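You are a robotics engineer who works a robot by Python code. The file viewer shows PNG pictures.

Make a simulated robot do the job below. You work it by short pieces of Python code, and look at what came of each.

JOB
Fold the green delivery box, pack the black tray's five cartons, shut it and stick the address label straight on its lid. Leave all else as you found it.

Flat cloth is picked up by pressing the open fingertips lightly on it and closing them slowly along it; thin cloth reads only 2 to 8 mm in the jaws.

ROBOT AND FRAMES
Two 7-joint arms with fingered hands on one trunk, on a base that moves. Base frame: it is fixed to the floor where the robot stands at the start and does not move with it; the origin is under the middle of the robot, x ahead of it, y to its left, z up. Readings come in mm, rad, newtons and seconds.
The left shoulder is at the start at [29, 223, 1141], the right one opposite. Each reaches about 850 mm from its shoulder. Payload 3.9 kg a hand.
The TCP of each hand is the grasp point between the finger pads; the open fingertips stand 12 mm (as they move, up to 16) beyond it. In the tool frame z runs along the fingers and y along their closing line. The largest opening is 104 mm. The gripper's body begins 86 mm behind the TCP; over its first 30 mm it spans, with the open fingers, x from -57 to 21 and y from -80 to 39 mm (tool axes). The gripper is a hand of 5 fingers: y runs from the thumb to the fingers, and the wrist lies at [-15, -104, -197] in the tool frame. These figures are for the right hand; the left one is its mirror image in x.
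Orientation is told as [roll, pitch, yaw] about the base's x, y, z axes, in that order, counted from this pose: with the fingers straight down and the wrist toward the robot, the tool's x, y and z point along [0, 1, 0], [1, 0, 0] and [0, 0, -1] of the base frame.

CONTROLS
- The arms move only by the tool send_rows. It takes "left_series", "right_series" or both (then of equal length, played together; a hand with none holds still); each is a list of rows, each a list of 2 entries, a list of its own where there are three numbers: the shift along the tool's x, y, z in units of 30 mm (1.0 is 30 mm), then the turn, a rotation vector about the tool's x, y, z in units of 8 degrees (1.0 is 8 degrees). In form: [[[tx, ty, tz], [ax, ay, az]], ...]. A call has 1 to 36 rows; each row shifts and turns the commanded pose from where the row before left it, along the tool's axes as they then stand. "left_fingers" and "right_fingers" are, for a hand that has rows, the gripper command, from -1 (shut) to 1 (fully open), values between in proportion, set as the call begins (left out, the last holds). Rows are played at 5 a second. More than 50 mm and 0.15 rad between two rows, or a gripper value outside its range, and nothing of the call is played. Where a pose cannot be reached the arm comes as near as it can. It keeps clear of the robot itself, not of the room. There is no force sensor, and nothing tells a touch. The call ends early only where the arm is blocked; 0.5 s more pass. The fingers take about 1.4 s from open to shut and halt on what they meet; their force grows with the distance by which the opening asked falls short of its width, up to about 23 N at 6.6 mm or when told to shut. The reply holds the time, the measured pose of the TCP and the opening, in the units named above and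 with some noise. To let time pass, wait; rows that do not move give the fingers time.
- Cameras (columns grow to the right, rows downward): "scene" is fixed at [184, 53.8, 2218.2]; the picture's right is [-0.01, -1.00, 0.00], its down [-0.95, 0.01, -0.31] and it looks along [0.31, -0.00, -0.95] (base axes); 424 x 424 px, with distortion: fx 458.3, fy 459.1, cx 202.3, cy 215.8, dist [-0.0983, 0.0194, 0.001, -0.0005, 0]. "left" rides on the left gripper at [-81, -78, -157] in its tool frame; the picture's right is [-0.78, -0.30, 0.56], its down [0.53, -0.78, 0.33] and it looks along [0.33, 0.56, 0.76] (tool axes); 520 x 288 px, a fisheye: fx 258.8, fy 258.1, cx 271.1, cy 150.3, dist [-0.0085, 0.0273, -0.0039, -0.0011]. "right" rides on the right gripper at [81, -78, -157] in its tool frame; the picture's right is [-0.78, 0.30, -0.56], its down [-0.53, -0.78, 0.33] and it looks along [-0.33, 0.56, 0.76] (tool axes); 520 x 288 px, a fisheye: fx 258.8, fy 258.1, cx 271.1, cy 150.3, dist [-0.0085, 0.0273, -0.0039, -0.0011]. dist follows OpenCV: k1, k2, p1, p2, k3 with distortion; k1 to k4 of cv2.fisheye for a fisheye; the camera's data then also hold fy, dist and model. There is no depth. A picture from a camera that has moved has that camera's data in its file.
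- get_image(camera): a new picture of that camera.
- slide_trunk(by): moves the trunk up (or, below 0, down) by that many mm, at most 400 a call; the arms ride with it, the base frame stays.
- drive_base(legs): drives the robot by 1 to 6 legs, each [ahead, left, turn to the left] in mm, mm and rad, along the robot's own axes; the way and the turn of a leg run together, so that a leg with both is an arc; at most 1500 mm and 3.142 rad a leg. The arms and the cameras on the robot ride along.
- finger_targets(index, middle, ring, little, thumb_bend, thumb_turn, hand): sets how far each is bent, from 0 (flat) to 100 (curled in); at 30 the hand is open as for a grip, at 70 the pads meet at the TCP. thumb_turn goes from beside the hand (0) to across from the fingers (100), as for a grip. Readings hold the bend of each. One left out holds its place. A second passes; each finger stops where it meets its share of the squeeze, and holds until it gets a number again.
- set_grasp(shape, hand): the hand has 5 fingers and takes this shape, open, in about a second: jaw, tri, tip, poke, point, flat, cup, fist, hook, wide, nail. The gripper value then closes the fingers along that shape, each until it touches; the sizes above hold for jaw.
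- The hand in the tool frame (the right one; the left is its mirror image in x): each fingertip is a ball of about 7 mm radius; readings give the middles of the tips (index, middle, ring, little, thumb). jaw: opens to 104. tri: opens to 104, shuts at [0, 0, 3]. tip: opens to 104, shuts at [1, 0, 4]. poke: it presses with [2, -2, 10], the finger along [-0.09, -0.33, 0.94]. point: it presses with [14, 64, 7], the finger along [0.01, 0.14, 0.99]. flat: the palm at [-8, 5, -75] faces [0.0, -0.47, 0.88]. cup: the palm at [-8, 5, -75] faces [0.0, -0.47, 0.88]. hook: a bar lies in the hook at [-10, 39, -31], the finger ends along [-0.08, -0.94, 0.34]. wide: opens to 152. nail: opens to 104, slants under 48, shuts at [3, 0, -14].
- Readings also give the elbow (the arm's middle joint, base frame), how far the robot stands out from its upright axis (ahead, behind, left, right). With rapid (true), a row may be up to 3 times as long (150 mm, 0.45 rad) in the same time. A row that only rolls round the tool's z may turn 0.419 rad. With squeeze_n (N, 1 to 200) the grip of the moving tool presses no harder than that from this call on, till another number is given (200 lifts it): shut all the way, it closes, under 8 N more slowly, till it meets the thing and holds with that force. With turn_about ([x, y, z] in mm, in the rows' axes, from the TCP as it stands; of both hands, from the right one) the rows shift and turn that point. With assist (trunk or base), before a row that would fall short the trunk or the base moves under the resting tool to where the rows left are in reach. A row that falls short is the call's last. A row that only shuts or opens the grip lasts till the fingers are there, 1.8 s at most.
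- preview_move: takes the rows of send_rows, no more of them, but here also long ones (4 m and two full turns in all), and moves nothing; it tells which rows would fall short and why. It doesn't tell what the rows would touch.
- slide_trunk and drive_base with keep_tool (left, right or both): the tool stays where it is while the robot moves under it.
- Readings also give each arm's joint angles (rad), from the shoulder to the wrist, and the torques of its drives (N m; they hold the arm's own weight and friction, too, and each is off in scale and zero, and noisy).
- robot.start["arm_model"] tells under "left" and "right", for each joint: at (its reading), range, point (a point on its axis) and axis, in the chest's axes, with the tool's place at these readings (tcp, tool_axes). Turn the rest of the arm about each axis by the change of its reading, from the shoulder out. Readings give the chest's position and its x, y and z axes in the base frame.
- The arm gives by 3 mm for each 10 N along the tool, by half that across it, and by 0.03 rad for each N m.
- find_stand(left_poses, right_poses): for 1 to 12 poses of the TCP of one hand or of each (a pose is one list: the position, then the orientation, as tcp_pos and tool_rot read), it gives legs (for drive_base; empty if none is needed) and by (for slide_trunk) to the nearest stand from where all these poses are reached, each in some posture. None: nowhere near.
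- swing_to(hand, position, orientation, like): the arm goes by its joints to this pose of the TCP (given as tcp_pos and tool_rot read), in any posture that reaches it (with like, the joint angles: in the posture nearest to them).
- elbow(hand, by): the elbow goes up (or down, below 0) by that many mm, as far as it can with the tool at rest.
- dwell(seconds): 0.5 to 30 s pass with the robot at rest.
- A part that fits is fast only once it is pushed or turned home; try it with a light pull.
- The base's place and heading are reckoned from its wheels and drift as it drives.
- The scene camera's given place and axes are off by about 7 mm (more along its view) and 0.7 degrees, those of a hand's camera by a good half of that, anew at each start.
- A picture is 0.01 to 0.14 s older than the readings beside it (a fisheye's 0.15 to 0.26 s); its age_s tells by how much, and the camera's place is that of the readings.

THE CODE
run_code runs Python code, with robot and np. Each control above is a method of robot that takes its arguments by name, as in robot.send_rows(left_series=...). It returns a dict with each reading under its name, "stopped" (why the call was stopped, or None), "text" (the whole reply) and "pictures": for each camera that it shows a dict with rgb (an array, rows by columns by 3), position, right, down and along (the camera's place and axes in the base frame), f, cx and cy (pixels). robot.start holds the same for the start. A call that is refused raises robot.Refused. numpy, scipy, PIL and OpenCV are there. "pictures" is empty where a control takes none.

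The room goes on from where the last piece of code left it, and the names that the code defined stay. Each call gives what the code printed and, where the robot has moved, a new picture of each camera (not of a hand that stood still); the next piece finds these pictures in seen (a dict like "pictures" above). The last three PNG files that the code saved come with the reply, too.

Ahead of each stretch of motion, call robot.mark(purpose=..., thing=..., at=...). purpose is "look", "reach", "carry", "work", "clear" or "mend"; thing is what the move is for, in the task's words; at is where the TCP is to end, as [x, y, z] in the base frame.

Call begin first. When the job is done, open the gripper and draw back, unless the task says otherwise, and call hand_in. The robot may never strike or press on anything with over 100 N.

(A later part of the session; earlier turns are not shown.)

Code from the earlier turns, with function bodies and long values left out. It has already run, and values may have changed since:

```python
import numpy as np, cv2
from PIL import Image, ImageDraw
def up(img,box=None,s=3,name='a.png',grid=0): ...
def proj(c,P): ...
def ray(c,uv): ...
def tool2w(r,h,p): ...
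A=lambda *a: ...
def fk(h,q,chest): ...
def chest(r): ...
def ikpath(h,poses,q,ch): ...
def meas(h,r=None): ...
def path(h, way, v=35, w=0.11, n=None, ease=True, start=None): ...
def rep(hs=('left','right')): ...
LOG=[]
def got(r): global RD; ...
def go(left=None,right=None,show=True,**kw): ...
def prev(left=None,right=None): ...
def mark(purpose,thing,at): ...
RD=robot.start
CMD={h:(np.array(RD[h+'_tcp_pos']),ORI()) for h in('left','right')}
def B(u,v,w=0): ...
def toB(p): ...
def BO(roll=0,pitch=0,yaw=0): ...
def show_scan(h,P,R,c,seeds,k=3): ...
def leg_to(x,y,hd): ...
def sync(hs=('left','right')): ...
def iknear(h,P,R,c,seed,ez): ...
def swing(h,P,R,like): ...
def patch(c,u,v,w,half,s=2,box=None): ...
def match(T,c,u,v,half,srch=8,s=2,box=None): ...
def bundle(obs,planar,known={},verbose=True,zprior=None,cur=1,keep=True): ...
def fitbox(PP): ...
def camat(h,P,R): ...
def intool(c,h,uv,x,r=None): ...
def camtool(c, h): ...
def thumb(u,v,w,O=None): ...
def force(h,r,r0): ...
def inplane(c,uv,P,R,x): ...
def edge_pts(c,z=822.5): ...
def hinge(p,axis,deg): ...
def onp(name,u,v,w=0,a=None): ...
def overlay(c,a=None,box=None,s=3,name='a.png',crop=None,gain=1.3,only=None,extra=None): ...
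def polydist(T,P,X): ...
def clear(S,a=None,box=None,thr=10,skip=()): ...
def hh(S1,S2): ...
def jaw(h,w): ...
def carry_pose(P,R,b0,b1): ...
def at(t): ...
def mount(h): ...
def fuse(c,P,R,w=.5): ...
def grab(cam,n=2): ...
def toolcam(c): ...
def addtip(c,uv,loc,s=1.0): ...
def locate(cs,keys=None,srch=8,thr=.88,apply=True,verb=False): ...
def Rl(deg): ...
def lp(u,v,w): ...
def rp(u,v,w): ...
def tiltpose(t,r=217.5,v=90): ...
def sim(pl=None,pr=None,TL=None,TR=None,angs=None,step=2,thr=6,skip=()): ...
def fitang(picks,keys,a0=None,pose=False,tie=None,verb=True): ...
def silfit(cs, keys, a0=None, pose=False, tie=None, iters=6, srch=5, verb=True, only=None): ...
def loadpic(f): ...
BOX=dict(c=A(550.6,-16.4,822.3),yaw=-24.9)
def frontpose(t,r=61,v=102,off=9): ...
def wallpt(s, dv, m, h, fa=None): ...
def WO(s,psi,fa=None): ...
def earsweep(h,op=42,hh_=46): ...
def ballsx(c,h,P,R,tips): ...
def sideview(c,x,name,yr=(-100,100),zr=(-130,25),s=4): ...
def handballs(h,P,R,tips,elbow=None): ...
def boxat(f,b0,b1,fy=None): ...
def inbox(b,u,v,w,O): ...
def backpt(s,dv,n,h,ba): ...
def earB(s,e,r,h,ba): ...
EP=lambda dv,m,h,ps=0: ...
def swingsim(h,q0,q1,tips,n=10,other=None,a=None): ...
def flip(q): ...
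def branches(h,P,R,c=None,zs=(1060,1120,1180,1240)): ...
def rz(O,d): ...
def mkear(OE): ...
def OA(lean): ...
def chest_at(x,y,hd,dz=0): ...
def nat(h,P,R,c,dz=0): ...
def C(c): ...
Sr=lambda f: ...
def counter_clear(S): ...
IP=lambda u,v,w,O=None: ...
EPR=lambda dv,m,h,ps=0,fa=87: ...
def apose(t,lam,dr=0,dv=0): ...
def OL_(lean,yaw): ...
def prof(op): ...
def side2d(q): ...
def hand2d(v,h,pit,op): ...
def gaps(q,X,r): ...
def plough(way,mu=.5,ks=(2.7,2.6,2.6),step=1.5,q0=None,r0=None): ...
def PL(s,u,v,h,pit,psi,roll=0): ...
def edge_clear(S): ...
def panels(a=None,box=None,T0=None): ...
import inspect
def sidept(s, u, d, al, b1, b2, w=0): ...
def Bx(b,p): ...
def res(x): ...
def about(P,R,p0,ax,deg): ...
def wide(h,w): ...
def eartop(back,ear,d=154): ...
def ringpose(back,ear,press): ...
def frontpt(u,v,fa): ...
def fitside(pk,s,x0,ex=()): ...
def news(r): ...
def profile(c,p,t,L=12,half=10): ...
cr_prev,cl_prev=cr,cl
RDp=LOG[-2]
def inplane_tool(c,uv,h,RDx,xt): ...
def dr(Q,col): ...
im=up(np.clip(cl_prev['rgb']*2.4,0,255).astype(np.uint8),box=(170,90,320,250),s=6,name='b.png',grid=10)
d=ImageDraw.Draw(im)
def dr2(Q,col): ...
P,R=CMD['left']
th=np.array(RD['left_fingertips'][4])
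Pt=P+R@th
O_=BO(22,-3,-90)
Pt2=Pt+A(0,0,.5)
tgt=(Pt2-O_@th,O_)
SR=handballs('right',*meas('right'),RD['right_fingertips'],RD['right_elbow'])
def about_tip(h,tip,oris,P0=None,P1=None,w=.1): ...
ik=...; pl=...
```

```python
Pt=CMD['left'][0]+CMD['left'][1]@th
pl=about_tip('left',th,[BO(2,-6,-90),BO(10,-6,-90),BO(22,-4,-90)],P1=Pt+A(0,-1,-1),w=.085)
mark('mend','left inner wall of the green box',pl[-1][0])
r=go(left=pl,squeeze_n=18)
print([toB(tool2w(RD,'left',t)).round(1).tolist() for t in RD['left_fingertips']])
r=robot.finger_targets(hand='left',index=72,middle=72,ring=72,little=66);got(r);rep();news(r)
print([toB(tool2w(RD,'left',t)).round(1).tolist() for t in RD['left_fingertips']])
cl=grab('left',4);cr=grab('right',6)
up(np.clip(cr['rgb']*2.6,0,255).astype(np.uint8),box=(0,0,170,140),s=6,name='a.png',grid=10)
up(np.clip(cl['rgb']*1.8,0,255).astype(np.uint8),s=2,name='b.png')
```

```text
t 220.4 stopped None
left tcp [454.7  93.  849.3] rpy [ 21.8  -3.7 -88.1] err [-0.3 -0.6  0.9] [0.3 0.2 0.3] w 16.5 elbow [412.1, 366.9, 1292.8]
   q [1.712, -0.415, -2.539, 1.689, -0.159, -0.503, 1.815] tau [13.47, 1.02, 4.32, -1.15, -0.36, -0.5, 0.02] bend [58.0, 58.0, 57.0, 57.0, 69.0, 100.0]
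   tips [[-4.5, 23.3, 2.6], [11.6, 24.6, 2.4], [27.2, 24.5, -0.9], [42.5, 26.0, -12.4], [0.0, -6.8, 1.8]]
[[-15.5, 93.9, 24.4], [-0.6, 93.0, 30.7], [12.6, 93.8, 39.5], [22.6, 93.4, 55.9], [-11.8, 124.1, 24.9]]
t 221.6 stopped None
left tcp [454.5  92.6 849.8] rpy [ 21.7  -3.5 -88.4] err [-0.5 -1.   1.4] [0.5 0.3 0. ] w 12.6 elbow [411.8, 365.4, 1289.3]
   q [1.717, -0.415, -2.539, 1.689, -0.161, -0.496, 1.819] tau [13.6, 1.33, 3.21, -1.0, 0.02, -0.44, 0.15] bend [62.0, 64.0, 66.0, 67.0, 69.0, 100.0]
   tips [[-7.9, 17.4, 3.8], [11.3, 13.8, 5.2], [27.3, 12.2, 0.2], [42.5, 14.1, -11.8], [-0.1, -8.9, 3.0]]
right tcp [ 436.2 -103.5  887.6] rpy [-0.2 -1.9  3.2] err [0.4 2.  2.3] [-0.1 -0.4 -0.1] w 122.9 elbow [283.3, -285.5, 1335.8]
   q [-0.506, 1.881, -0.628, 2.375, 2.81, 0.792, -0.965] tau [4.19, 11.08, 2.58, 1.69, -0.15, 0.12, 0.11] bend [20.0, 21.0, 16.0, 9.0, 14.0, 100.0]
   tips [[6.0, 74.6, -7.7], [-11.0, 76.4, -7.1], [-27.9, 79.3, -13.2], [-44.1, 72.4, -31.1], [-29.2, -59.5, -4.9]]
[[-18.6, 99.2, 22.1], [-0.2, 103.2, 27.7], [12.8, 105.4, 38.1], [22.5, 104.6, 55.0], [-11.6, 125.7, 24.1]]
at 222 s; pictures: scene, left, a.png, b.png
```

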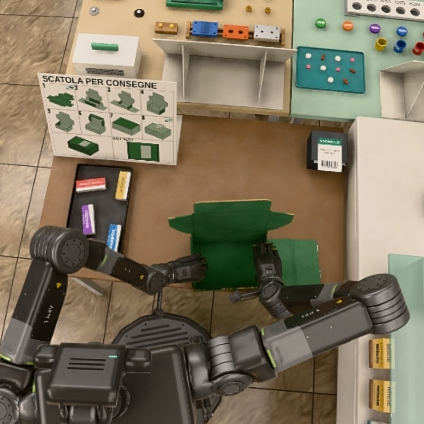

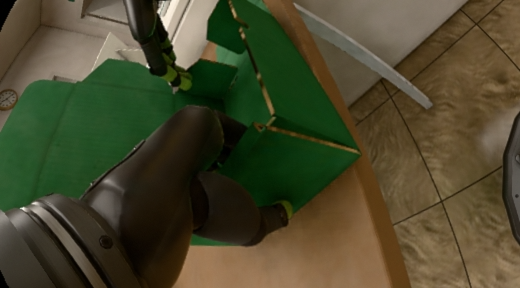

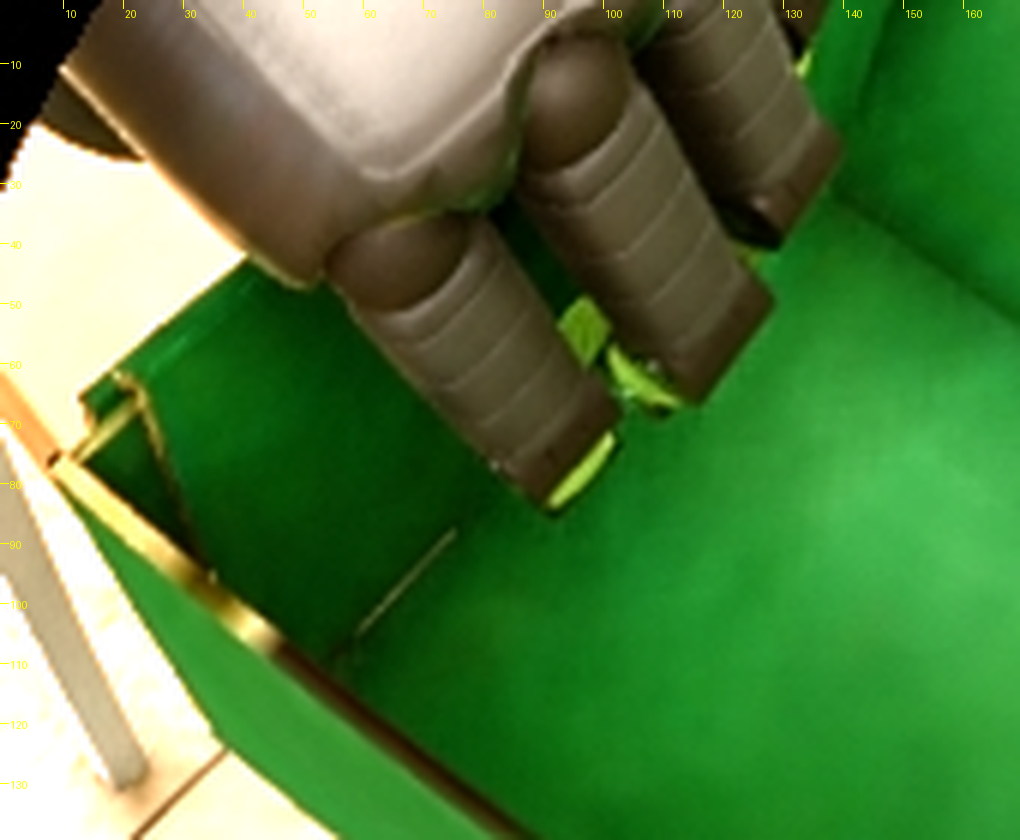

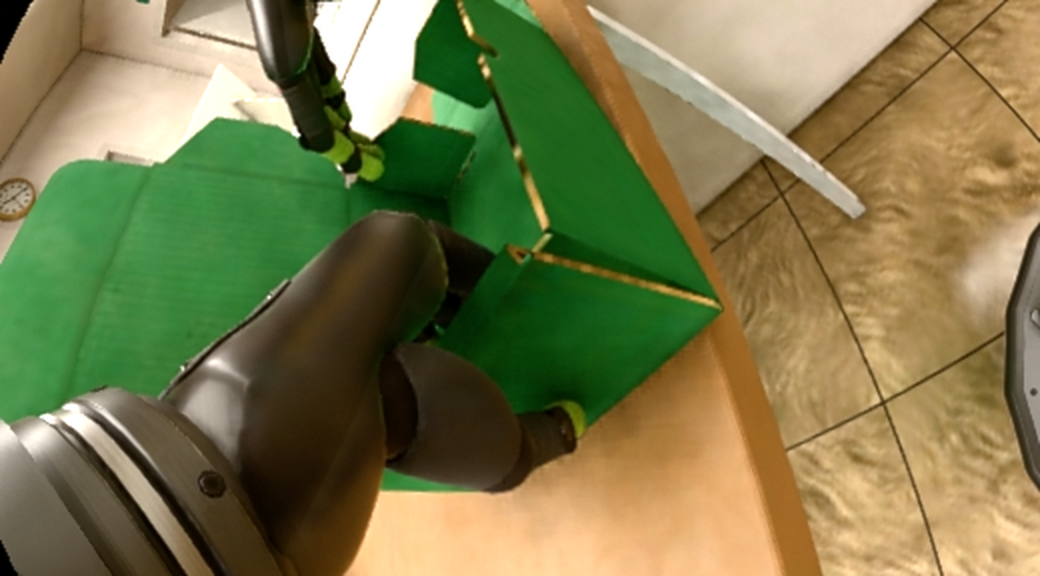

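```python
cl=grab('left',8)
up(np.clip(cl['rgb']*2.4,0,255).astype(np.uint8),box=(235,105,295,160),s=18,name='a.png',grid=5)
up(np.clip(cl['rgb']*4.,0,255).astype(np.uint8),box=(180,100,290,200),s=10,name='b.png',grid=10)
cc=C(cl)
for b1 in (55,65,75,90):
    print(b1,[np.ravel(proj(cc,B(*sidept(1,-73,d,90,b1,178-b1)))).round(1) for d in (190,196,203,210)])
print(toB(cc['position']).round())
```

```text
55 [array([265.2, 135. ]), array([255.1, 132.6]), array([246. , 122.8]), array([257.7, 125.4])]
65 [array([265.2, 135. ]), array([255.1, 132.6]), array([247.6, 122.4]), array([259.1, 125. ])]
75 [array([265.2, 135. ]), array([255.1, 132.6]), array([249.4, 122.3]), array([260.8, 124.9])]
90 [array([265.2, 135. ]), array([255.1, 132.6]), array([252.3, 122.8]), array([263.6, 125.3])]
[-147.  201.  141.]
at 222 s; pictures: a.png, b.png
```

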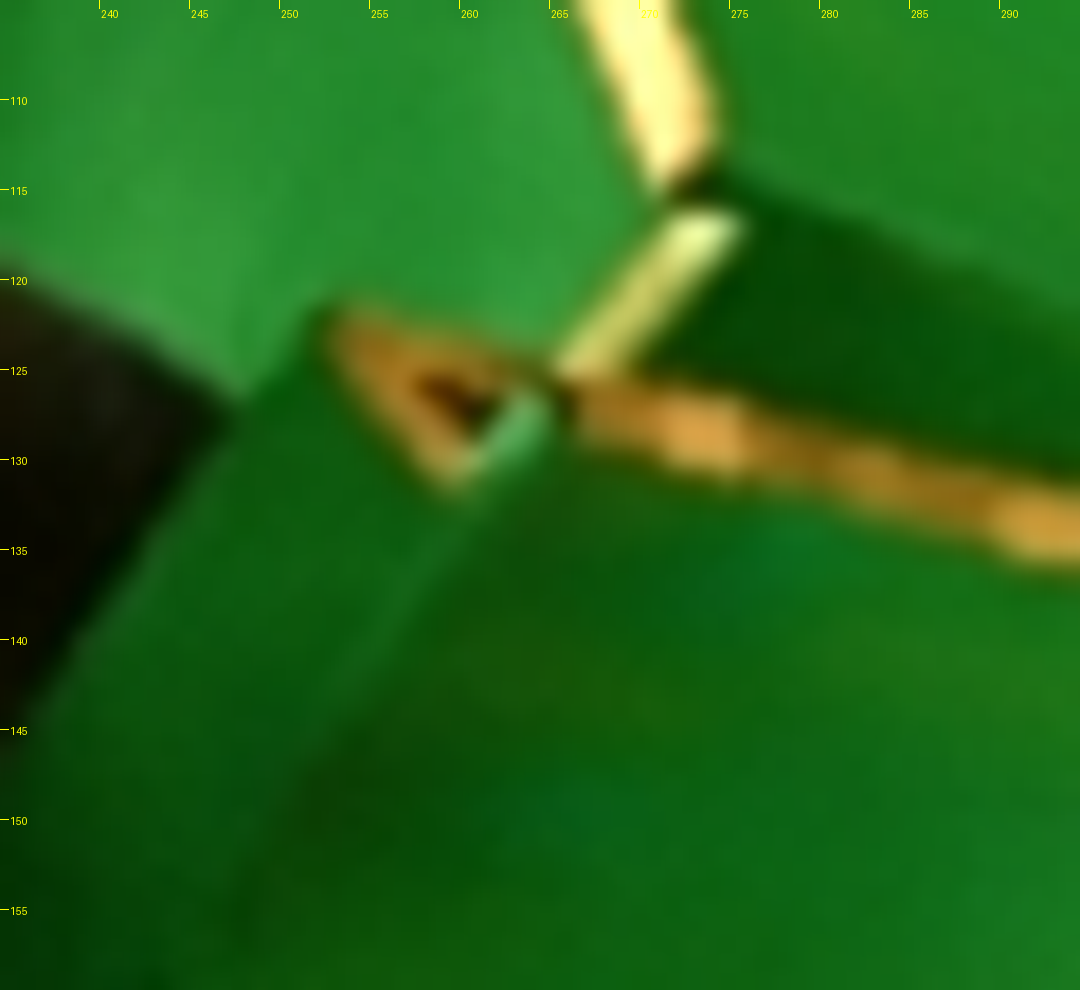

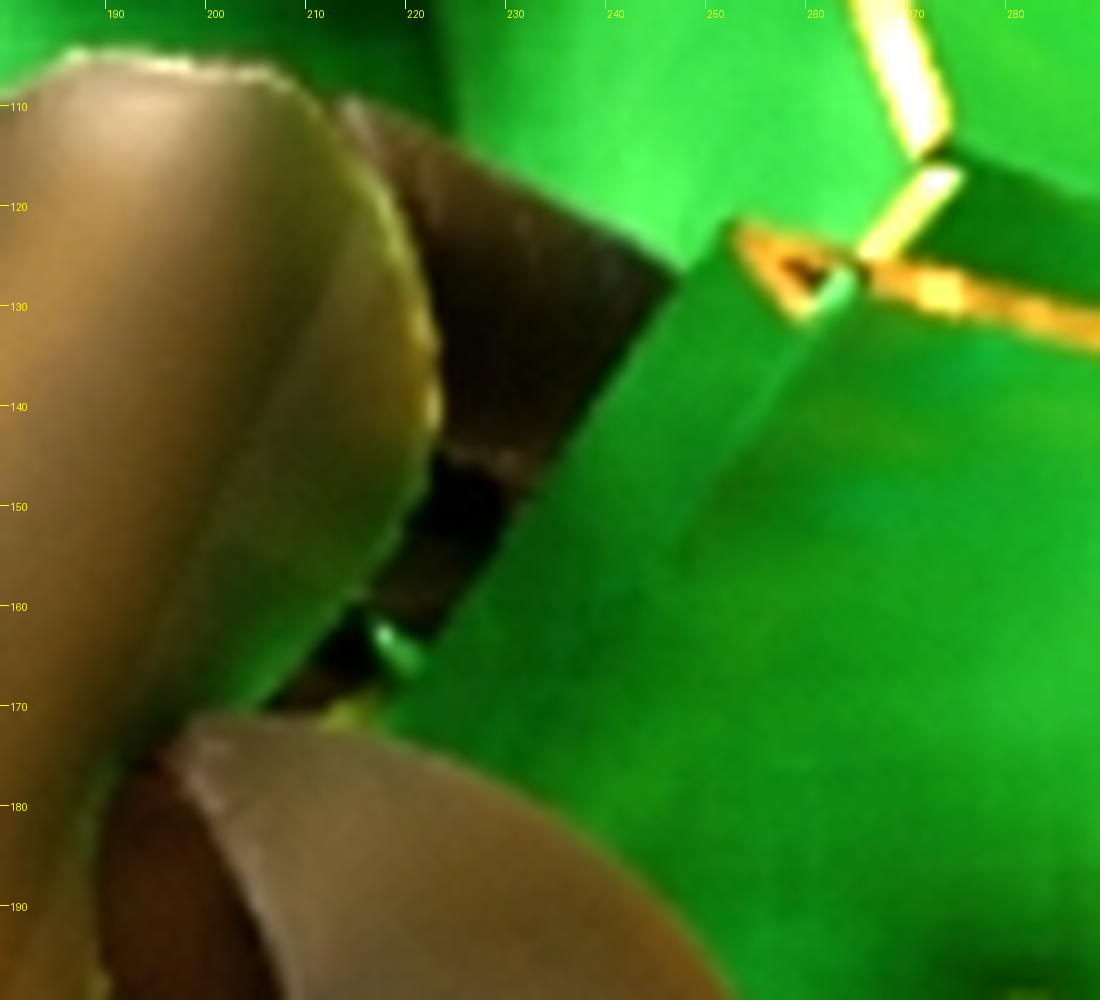

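```python
mid=np.array(RD['left_fingertips'][1])
P,R=CMD['left'];Pm=P+R@mid
pl=about_tip('left',mid,[BO(22,1,-90)],P1=Pm+A(0,0,1),w=.05)
mark('work','left inner wall of the green box',pl[-1][0])
r=go(left=pl,squeeze_n=23)
r=robot.finger_targets(hand='left',index=74,middle=74,ring=72,little=66);got(r);rep(('left',));news(r)
print([toB(tool2w(RD,'left',t)).round(1).tolist() for t in RD['left_fingertips']])
cl=grab('left',6);cr=grab('right',6)
up(np.clip(cr['rgb']*2.8,0,255).astype(np.uint8),box=(0,45,100,125),s=10,name='a.png',grid=5)
up(np.clip(cl['rgb']*3.,0,255).astype(np.uint8),box=(190,100,310,190),s=9,name='b.png',grid=10)
```

```text
t 222.8 stopped None
left tcp [455.   93.1 852.6] rpy [ 21.8   1.2 -88.2] err [-0.  -0.5  2. ] [0.2 0.2 0.2] w 12.7 elbow [412.6, 366.9, 1286.7]
   q [1.71, -0.403, -2.473, 1.676, 0.141, -0.456, 1.487] tau [13.42, 2.31, 4.04, -1.16, -0.47, -0.56, 0.05] bend [62.0, 65.0, 67.0, 66.0, 69.0, 100.0]
   tips [[-7.9, 17.4, 3.8], [11.3, 13.0, 5.3], [28.1, 12.2, 0.6], [41.4, 15.2, -12.7], [-0.1, -8.9, 3.0]]
t 223.6 stopped None
left tcp [455.8  93.9 852.1] rpy [ 21.8   1.2 -88.2] err [0.8 0.3 1.5] [0.2 0.2 0.2] w 5.4 elbow [412.6, 366.9, 1286.7]
   q [1.71, -0.403, -2.473, 1.676, 0.141, -0.456, 1.489] tau [13.66, 1.16, 3.68, -0.92, -0.27, -0.33, 0.04] bend [71.0, 70.0, 71.0, 66.0, 68.0, 100.0]
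   tips [[-6.7, 5.9, 0.9], [10.2, 6.9, 1.6], [26.9, 7.5, -1.4], [41.4, 15.2, -12.7], [-0.5, -13.3, 2.7]]
[[-17.2, 112.4, 26.3], [-1.2, 111.4, 32.0], [13.2, 110.6, 40.9], [22.5, 102.6, 56.7], [-10.8, 131.6, 27.4]]
at 224 s; pictures: scene, left, a.png, b.png
```

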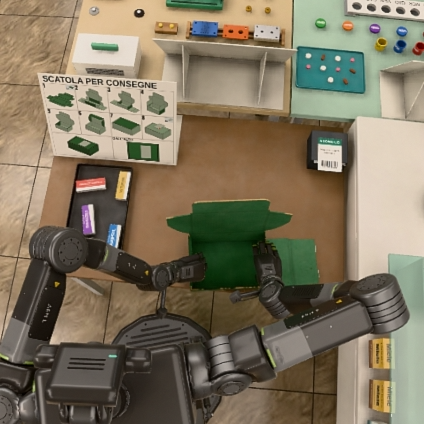

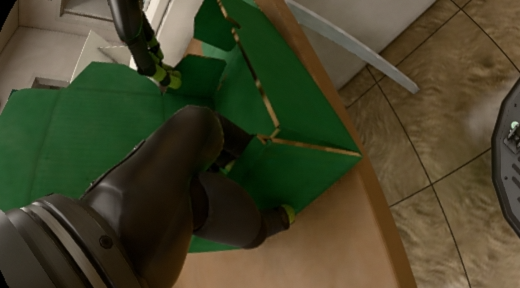

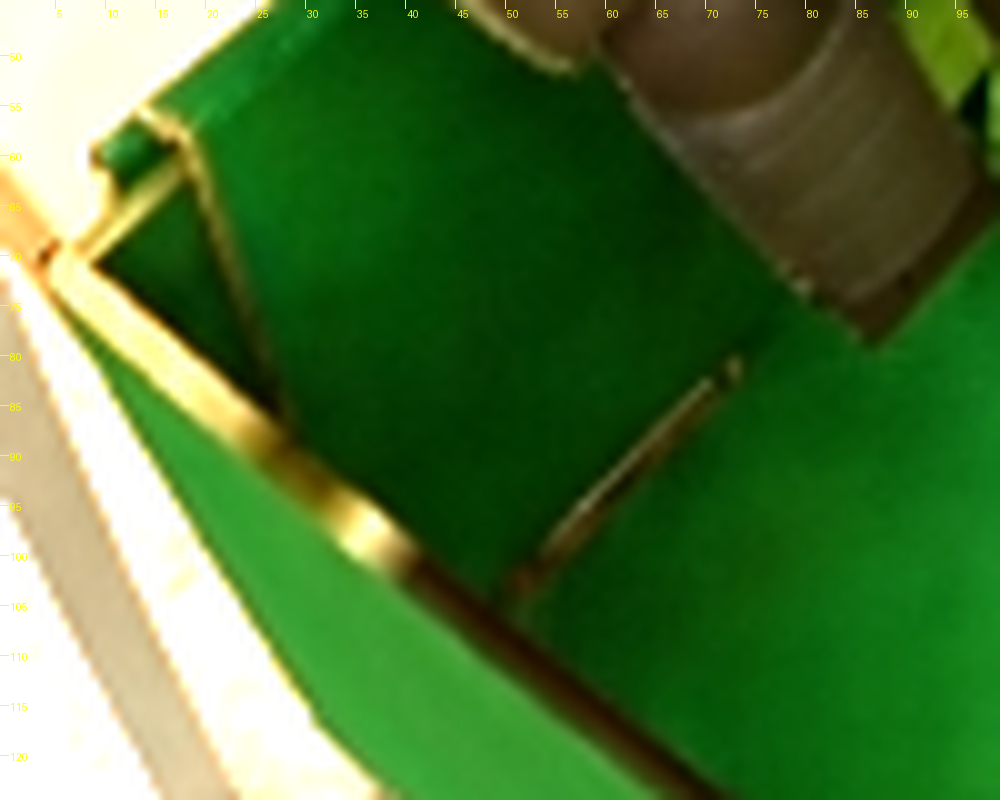

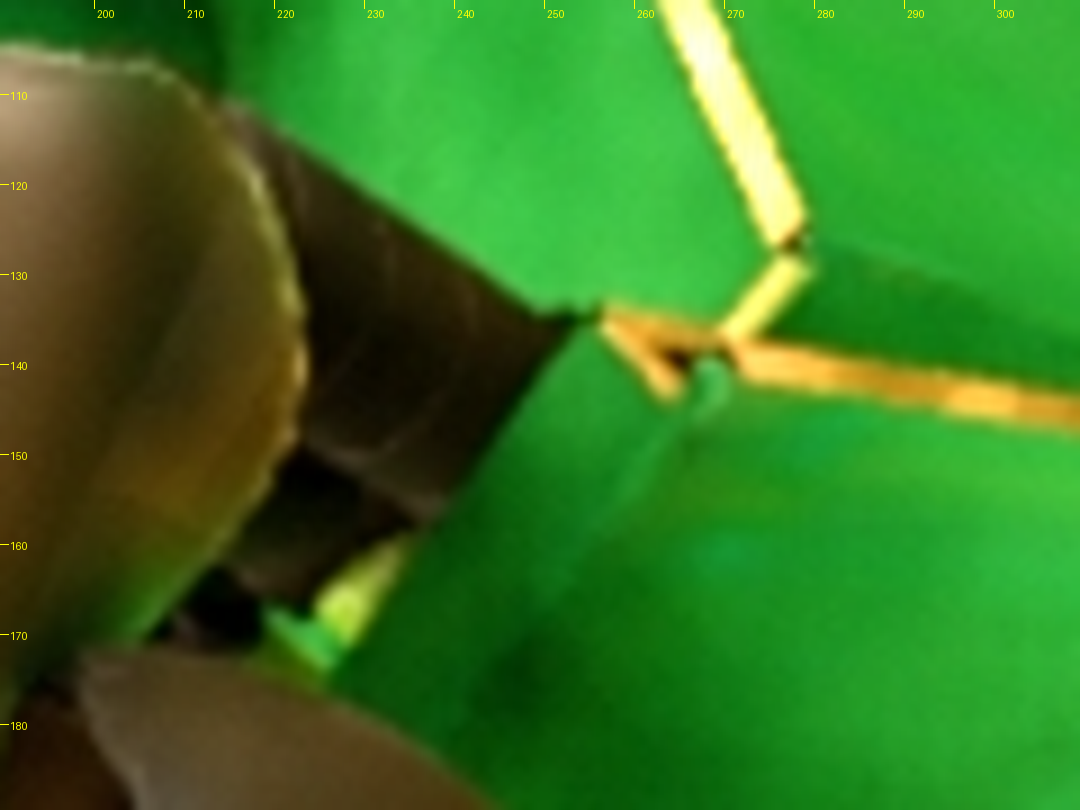

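```python
RDa=dict(RD)
pcn=A(0,-3.5,2);P,R=CMD['left'];Pm=P+R@pcn
pl=about_tip('left',pcn,[BO(22,-3,-90)],P1=Pm+A(0,0,-26),w=.02)
print(len(pl));r=prev(left=pl)
mark('work','top of the left inner wall',pl[-1][0])
r=go(left=pl);news(r)
print([toB(tool2w(RD,'left',t)).round(1).tolist() for t in RD['left_fingertips']],force('left',RD,RDa))
cl=grab('left',6);cr=grab('right',6)
up(np.clip(cr['rgb']*2.8,0,255).astype(np.uint8),box=(0,45,100,125),s=10,name='a.png',grid=5)
up(np.clip(cl['rgb']*3.,0,255).astype(np.uint8),box=(190,100,310,190),s=9,name='b.png',grid=10)
```

```text
5
5 rows: every row is in reach
left fingertips at the last pose, as now bent (base frame): [[451.0, 88.0, 823.0], [467.0, 88.0, 829.0], [481.0, 88.0, 838.0], [490.0, 82.0, 855.0], [456.0, 107.0, 823.0]]
t 225.0 stopped None
left tcp [454.7  90.9 833.8] rpy [ 22.3  -2.8 -88.2] err [-0.3 -2.9  8.9] [ 0.3 -0.3  0.2] w 6.5 elbow [420.3, 410.5, 1235.8]
   q [1.518, -0.267, -2.395, 1.637, 0.087, -0.496, 1.295] tau [9.35, 1.7, -1.51, 1.16, 0.86, 0.3, 0.07] bend [73.0, 72.0, 72.0, 66.0, 68.0, 100.0]
   tips [[-6.3, 3.1, -1.1], [11.8, 3.8, 0.3], [26.4, 3.8, -2.9], [41.4, 15.2, -12.7], [3.0, -16.0, 4.3]]
NEW {"left joints allow a turn about the tool's z of": [0.349, -1.745]}
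[[-18.7, 112.1, 10.3], [-1.4, 111.7, 15.9], [10.8, 112.2, 24.4], [21.0, 101.6, 39.7], [-8.1, 131.2, 7.9]] [ -2.6   4.9 -10.1]
at 225 s; pictures: scene, left, a.png, b.png
```

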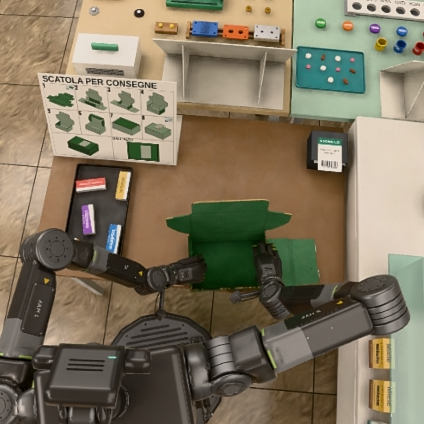

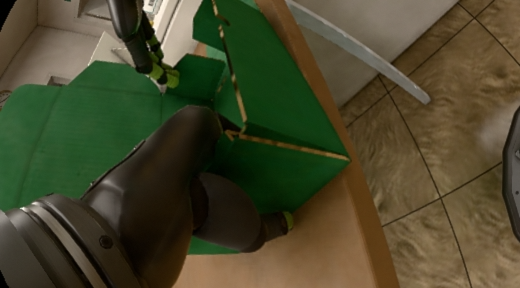

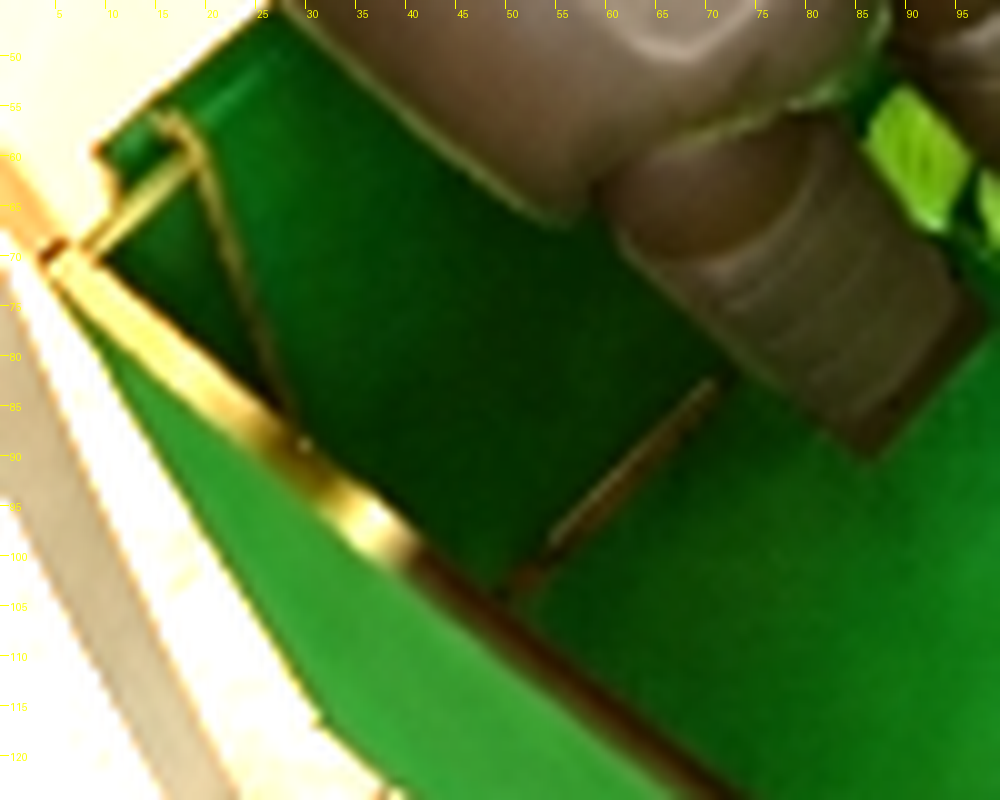

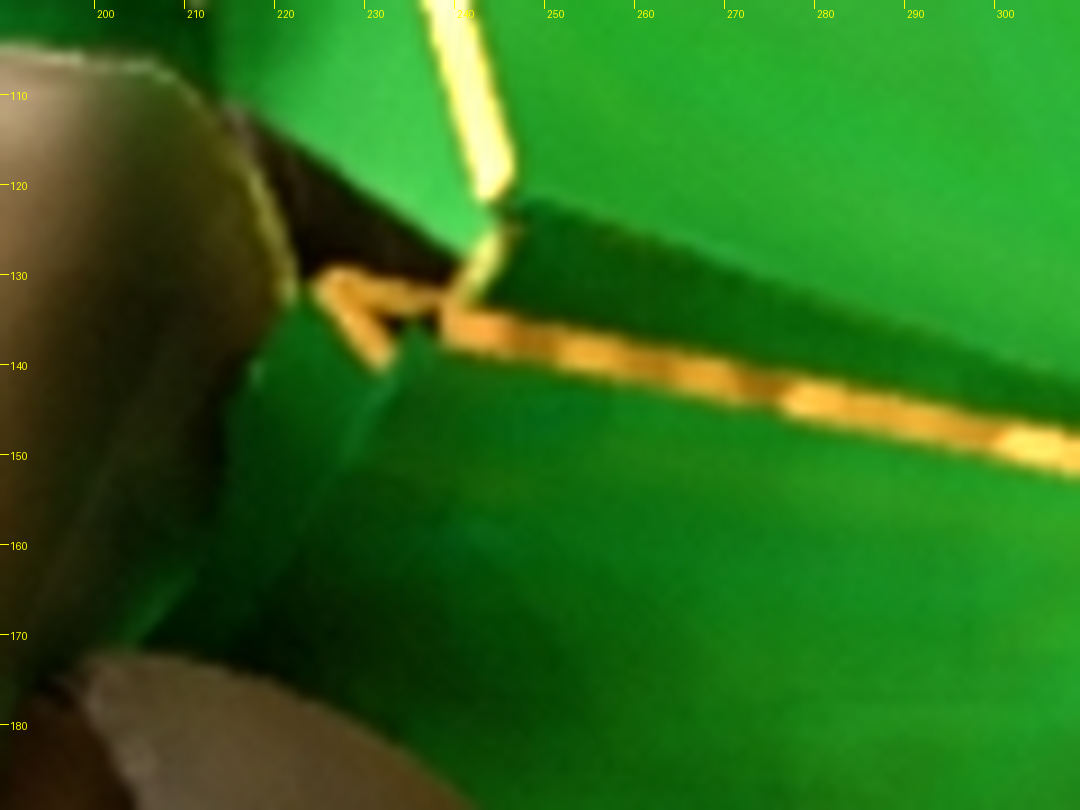

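```python
def ridgeb1(c,po,pi,s=1):
    cc=C(c);best=[]
    for b1 in range(45,101,1):
        a0,a1=[np.ravel(proj(cc,B(*sidept(s,-73,d,90,b1,178-b1)))) for d in (196,203)]
        v=a1-a0;o=A(*pi)-A(*po);best.append((abs(np.cross(v,o))/np.linalg.norm(v)/np.linalg.norm(o),b1,round(7*np.linalg.norm(o)/np.linalg.norm(v),1)))
    return min(best)[1:]
print(ridgeb1(cl,(232,139),(226.5,131.5)))
P,R=CMD['left'];Pm=P+R@pcn
pl=about_tip('left',pcn,[BO(26,-3,-90)],P1=Pm+A(0,0,-13),w=.025)
pl+=[pl[-1]]
r=prev(left=pl)
mark('work','top of the left inner wall',pl[-1][0])
r=go(left=pl);news(r)
print([toB(tool2w(RD,'left',t)).round(1).tolist() for t in RD['left_fingertips']],force('left',RD,RDa))
cl=grab('left',6);cr=grab('right',6)
up(np.clip(cr['rgb']*2.8,0,255).astype(np.uint8),box=(0,45,100,125),s=10,name='a.png',grid=5)
up(np.clip(cl['rgb']*3.,0,255).astype(np.uint8),box=(190,100,280,170),s=12,name='b.png',grid=5)
```

```text
(63, np.float64(4.8))
5 rows: every row is in reach
left fingertips at the last pose, as now bent (base frame): [[450.0, 91.0, 812.0], [466.0, 91.0, 819.0], [479.0, 92.0, 828.0], [488.0, 82.0, 844.0], [459.0, 110.0, 810.0]]
t 226.2 stopped None
left tcp [454.2  88.9 832.1] rpy [ 26.2  -3.  -88. ] err [-0.7 -4.9 20.3] [ 0.  -0.2  0.4] w 6.7 elbow [417.6, 424.5, 1212.7]
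   q [1.44, -0.223, -2.334, 1.648, 0.11, -0.59, 1.127] tau [1.87, 0.69, -10.44, 1.0, 2.79, 1.28, 0.08] bend [74.0, 72.0, 72.0, 66.0, 68.0, 100.0]
   tips [[-5.1, 0.4, -1.6], [12.6, 3.6, -0.2], [26.6, 1.7, -3.5], [41.4, 15.2, -12.7], [3.9, -17.0, 3.2]]
NEW {"left joints allow a turn about the tool's z of": [0.524, -1.571]}
[[-18.3, 112.8, 9.0], [-1.8, 110.1, 15.7], [9.3, 112.5, 24.7], [18.6, 99.9, 40.2], [-8.2, 130.3, 7.8]] [ -2.7   1.2 -36.5]
at 226 s; pictures: scene, left, a.png, b.png
```

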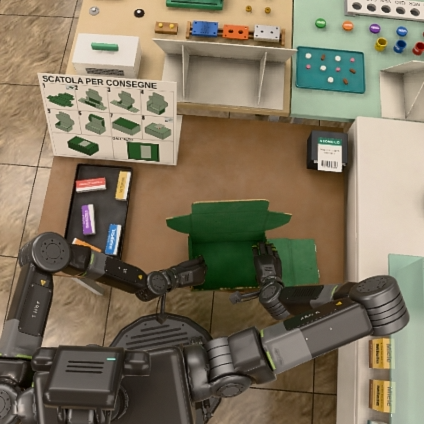

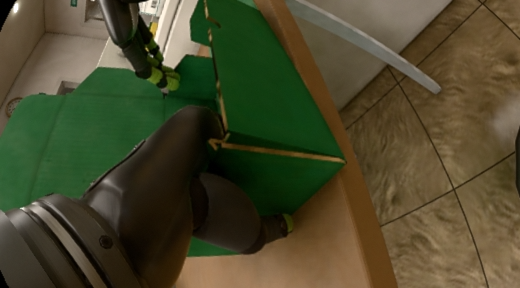

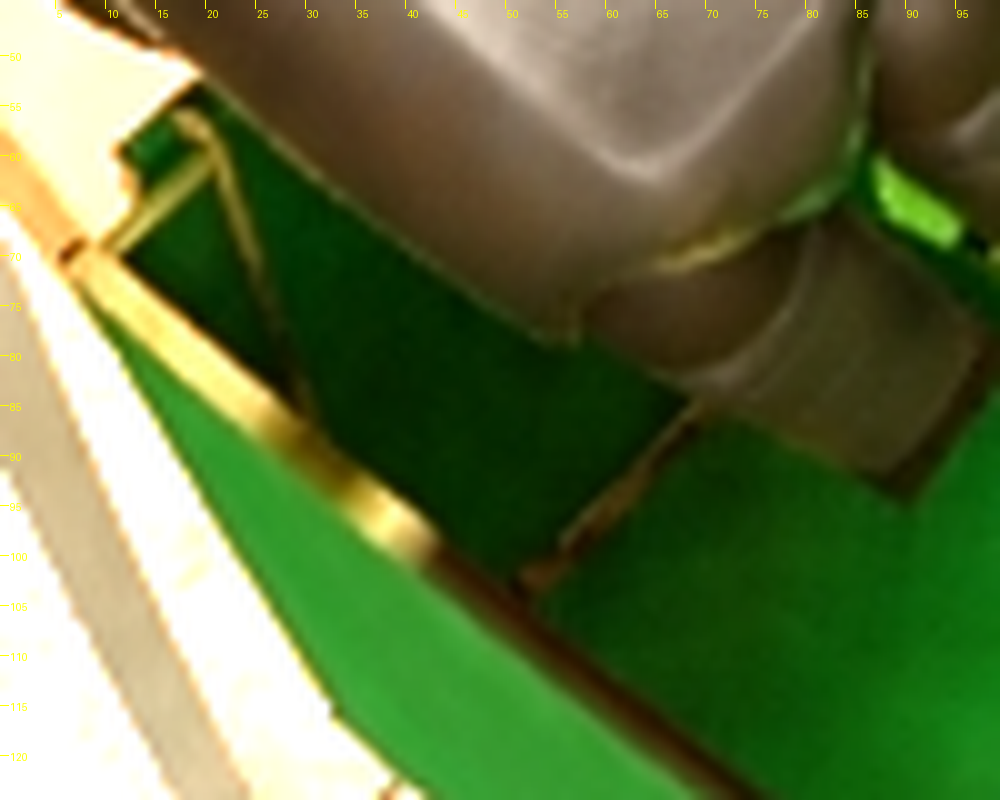

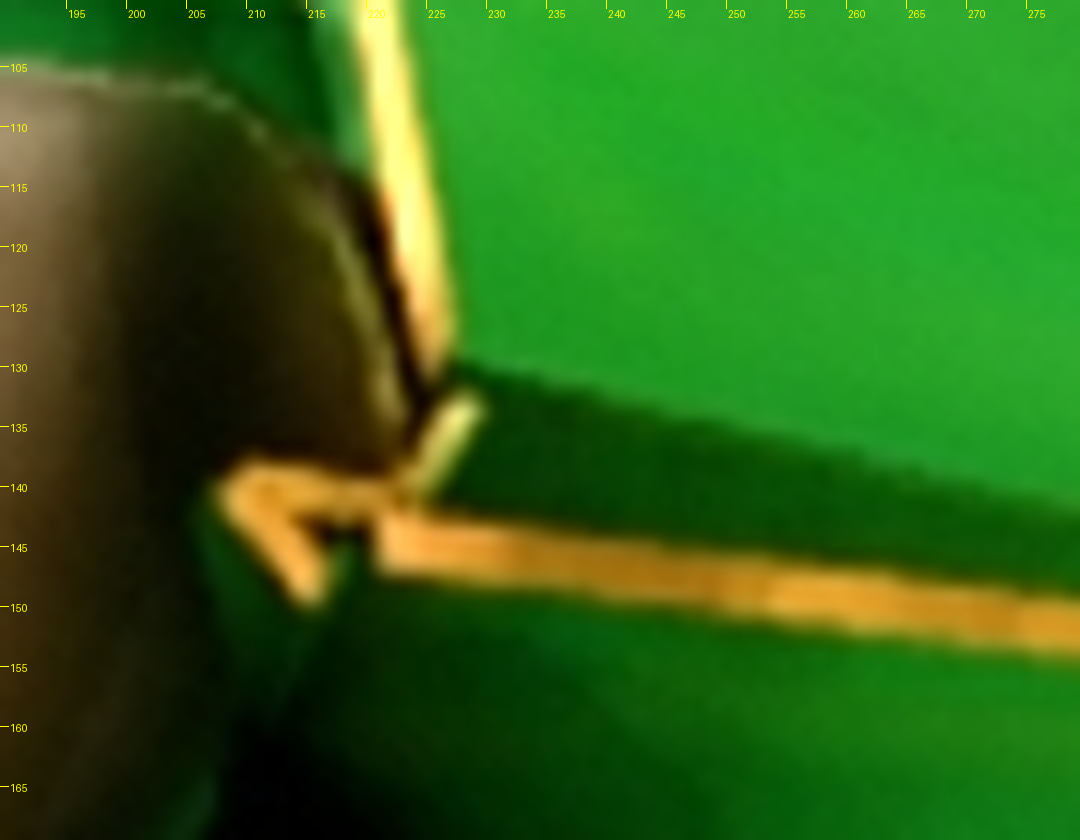

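```python
def dtau(h,r,p,F):
    _,_,pts,ax=fk(h,r[h+'_joint angles'],chest(r))
    return np.array([a@np.cross((p-q)/1000,F) for q,a in zip(pts,ax)])
P,R=meas('left')
print('obs',(np.array(RD['left_joint torques'])-np.array(RDa['left_joint torques'])).round(2))
for nm,q in (('thumb',RD['left_fingertips'][4]),('index',RD['left_fingertips'][0]),('palm',(-18,0,-74))):
    p=P+R@A(*q);print(nm,toB(p).round(),dtau('left',RD,p,A(0,0,-34)).round(2),'+v',dtau('left',RD,p,A(0,5,0)).round(2),'+u',dtau('left',RD,p,A(5,0,0)).round(2))
print(ridgeb1(cl,(215.5,148.5),(210,140)))
up(np.clip(cl['rgb']*3.,0,255).astype(np.uint8),box=(180,120,360,270),s=6,name='b.png',grid=10)
```

```text
obs [-11.79  -0.47 -14.12   1.92   3.06   1.61   0.04]
thumb [ -8. 130.   8.] [-10.17   1.77 -11.09   0.35   2.68   1.39   0.57] +v [ 0.38  2.09 -1.93 -0.27  0.45 -0.45 -0.05] +u [ 2.14  1.67  0.11 -2.45 -0.35 -0.95 -0.24]
index [-18. 113.   9.] [ -9.74   1.84 -11.71   0.09   2.56   1.07   0.14] +v [ 0.38  2.04 -1.93 -0.24  0.41 -0.41 -0.08] +u [ 2.14  1.76  0.12 -2.51 -0.29 -1.   -0.18]
palm [-62. 116.  68.] [ -8.29   1.8  -11.71  -0.91   1.46   0.07  -0.76] +v [ 0.33  1.78 -1.66 -0.06  0.21 -0.21 -0.12] +u [ 1.85  1.76  0.13 -2.3  -0.08 -0.8  -0.  ]
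(66, np.float64(5.4))
at 226 s; pictures: b.png
```

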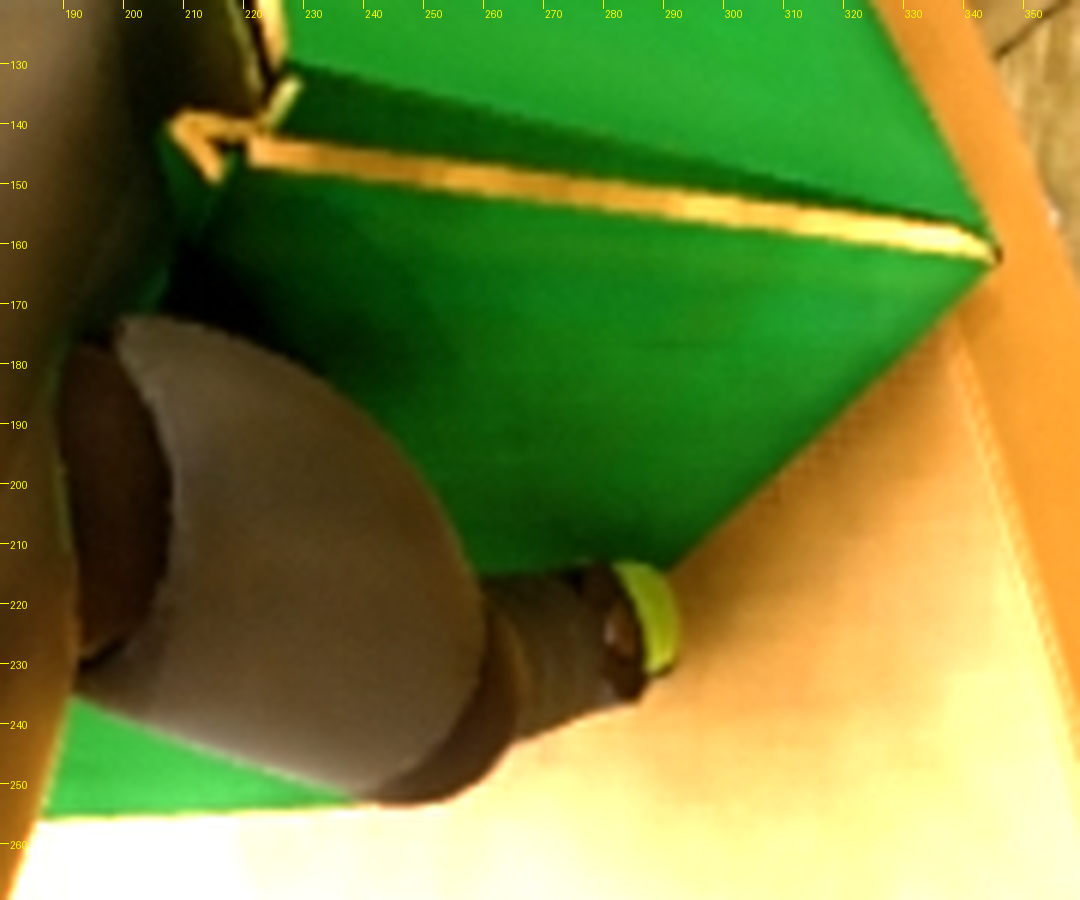

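```python
def onplane(c,uv,p0,n):
    cc=C(c);d=np.ravel(ray(cc,A(*uv)));o=np.array(cc['position']);return o+d*((p0-o)@n)/(d@n)
uax=B(1,0,0)-B(0,0,0);vax=B(0,1,0)-B(0,0,0)
P,R=meas('left')
c0=onplane(cl,(346,163),A(0,0,821.3),A(0,0,1));print('corner',toB(c0).round(1))
pi_=onplane(cl,(208,140),c0+uax*3.5,uax);po_=onplane(cl,(215.5,149.5),c0+uax*3.5,uax);print(toB(pi_).round(1),toB(po_).round(1))
for du in (0,10,20,30,40): print(du,(R.T@(pi_+uax*du-P)).round(1))
for xt in (-18,-12,-6):
    print(xt,[inplane_tool(cl,uv,'left',RD,xt)[1:].round(0).tolist() for uv in ((204,170),(210,164.5),(215,159),(220,152),(223,143),(222,130))])
```

```text
corner [-76.5 124.3  -1. ]
[-73.  116.9  80.5] [-73.  122.   77.5]
0 [-22.5  -0.3 -90. ]
10 [-13.6  -0.2 -85.6]
20 [ -4.6  -0.1 -81.2]
30 [  4.4  -0.1 -76.8]
40 [ 13.4  -0.  -72.4]
-18 [[-15.0, -91.0], [-10.0, -87.0], [-5.0, -82.0], [1.0, -77.0], [9.0, -73.0], [20.0, -71.0]]
-12 [[-9.0, -85.0], [-3.0, -79.0], [2.0, -75.0], [9.0, -69.0], [18.0, -64.0], [29.0, -62.0]]
-6 [[-3.0, -78.0], [3.0, -72.0], [9.0, -67.0], [16.0, -61.0], [26.0, -56.0], [38.0, -54.0]]
at 226 s; pictures: none, as the robot has not moved
```

```python
BOX['c']=B(0,5.5,0)
pcn=A(0,-8,2);P,R=CMD['left'];Pm=P+R@pcn
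pl=about_tip('left',pcn,[BO(25,-12,-90)],P1=Pm+A(0,0,1),w=.04)
pl+=[pl[-1]]
r=prev(left=pl)
mark('work','top of the left inner wall',pl[-1][0])
r=go(left=pl);news(r)
print([toB(tool2w(RD,'left',t)).round(1).tolist() for t in RD['left_fingertips']],force('left',RD,RDa))
cl=grab('left',6);cr=grab('right',6)
up(np.clip(cr['rgb']*2.8,0,255).astype(np.uint8),box=(0,45,100,125),s=10,name='a.png',grid=5)
up(np.clip(cl['rgb']*3.,0,255).astype(np.uint8),box=(180,90,270,170),s=12,name='b.png',grid=5)
```

```text
6 rows: every row is in reach
left fingertips at the last pose, as now bent (base frame): [[450.0, 93.0, 815.0], [467.0, 93.0, 821.0], [479.0, 96.0, 830.0], [488.0, 87.0, 847.0], [460.0, 112.0, 810.0]]
t 227.7 stopped None
left tcp [453.7  89.7 833.2] rpy [ 24.7 -10.  -87.5] err [-1.2 -4.5 19.2] [2.  0.4 0.8] w 8.0 elbow [406.2, 479.5, 1154.3]
   q [1.264, -0.033, -2.169, 1.67, 0.003, -0.545, 0.97] tau [3.43, 6.33, -9.81, -3.71, 2.0, -0.73, -0.18] bend [73.0, 72.0, 71.0, 66.0, 68.0, 100.0]
   tips [[-5.4, 1.2, -1.7], [12.6, 3.6, -0.2], [26.7, 3.8, -1.8], [41.4, 15.2, -12.7], [6.9, -18.5, 3.2]]
NEW {"left joints allow a turn about the tool's z of": [0.873, -1.571]}
[[-19.1, 107.2, 10.4], [-2.1, 106.2, 16.9], [10.0, 107.4, 24.2], [18.9, 99.1, 41.9], [-6.2, 126.9, 7.7]] [ -0.5   3.  -30.6]
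at 228 s; pictures: scene, left, a.png, b.png
```

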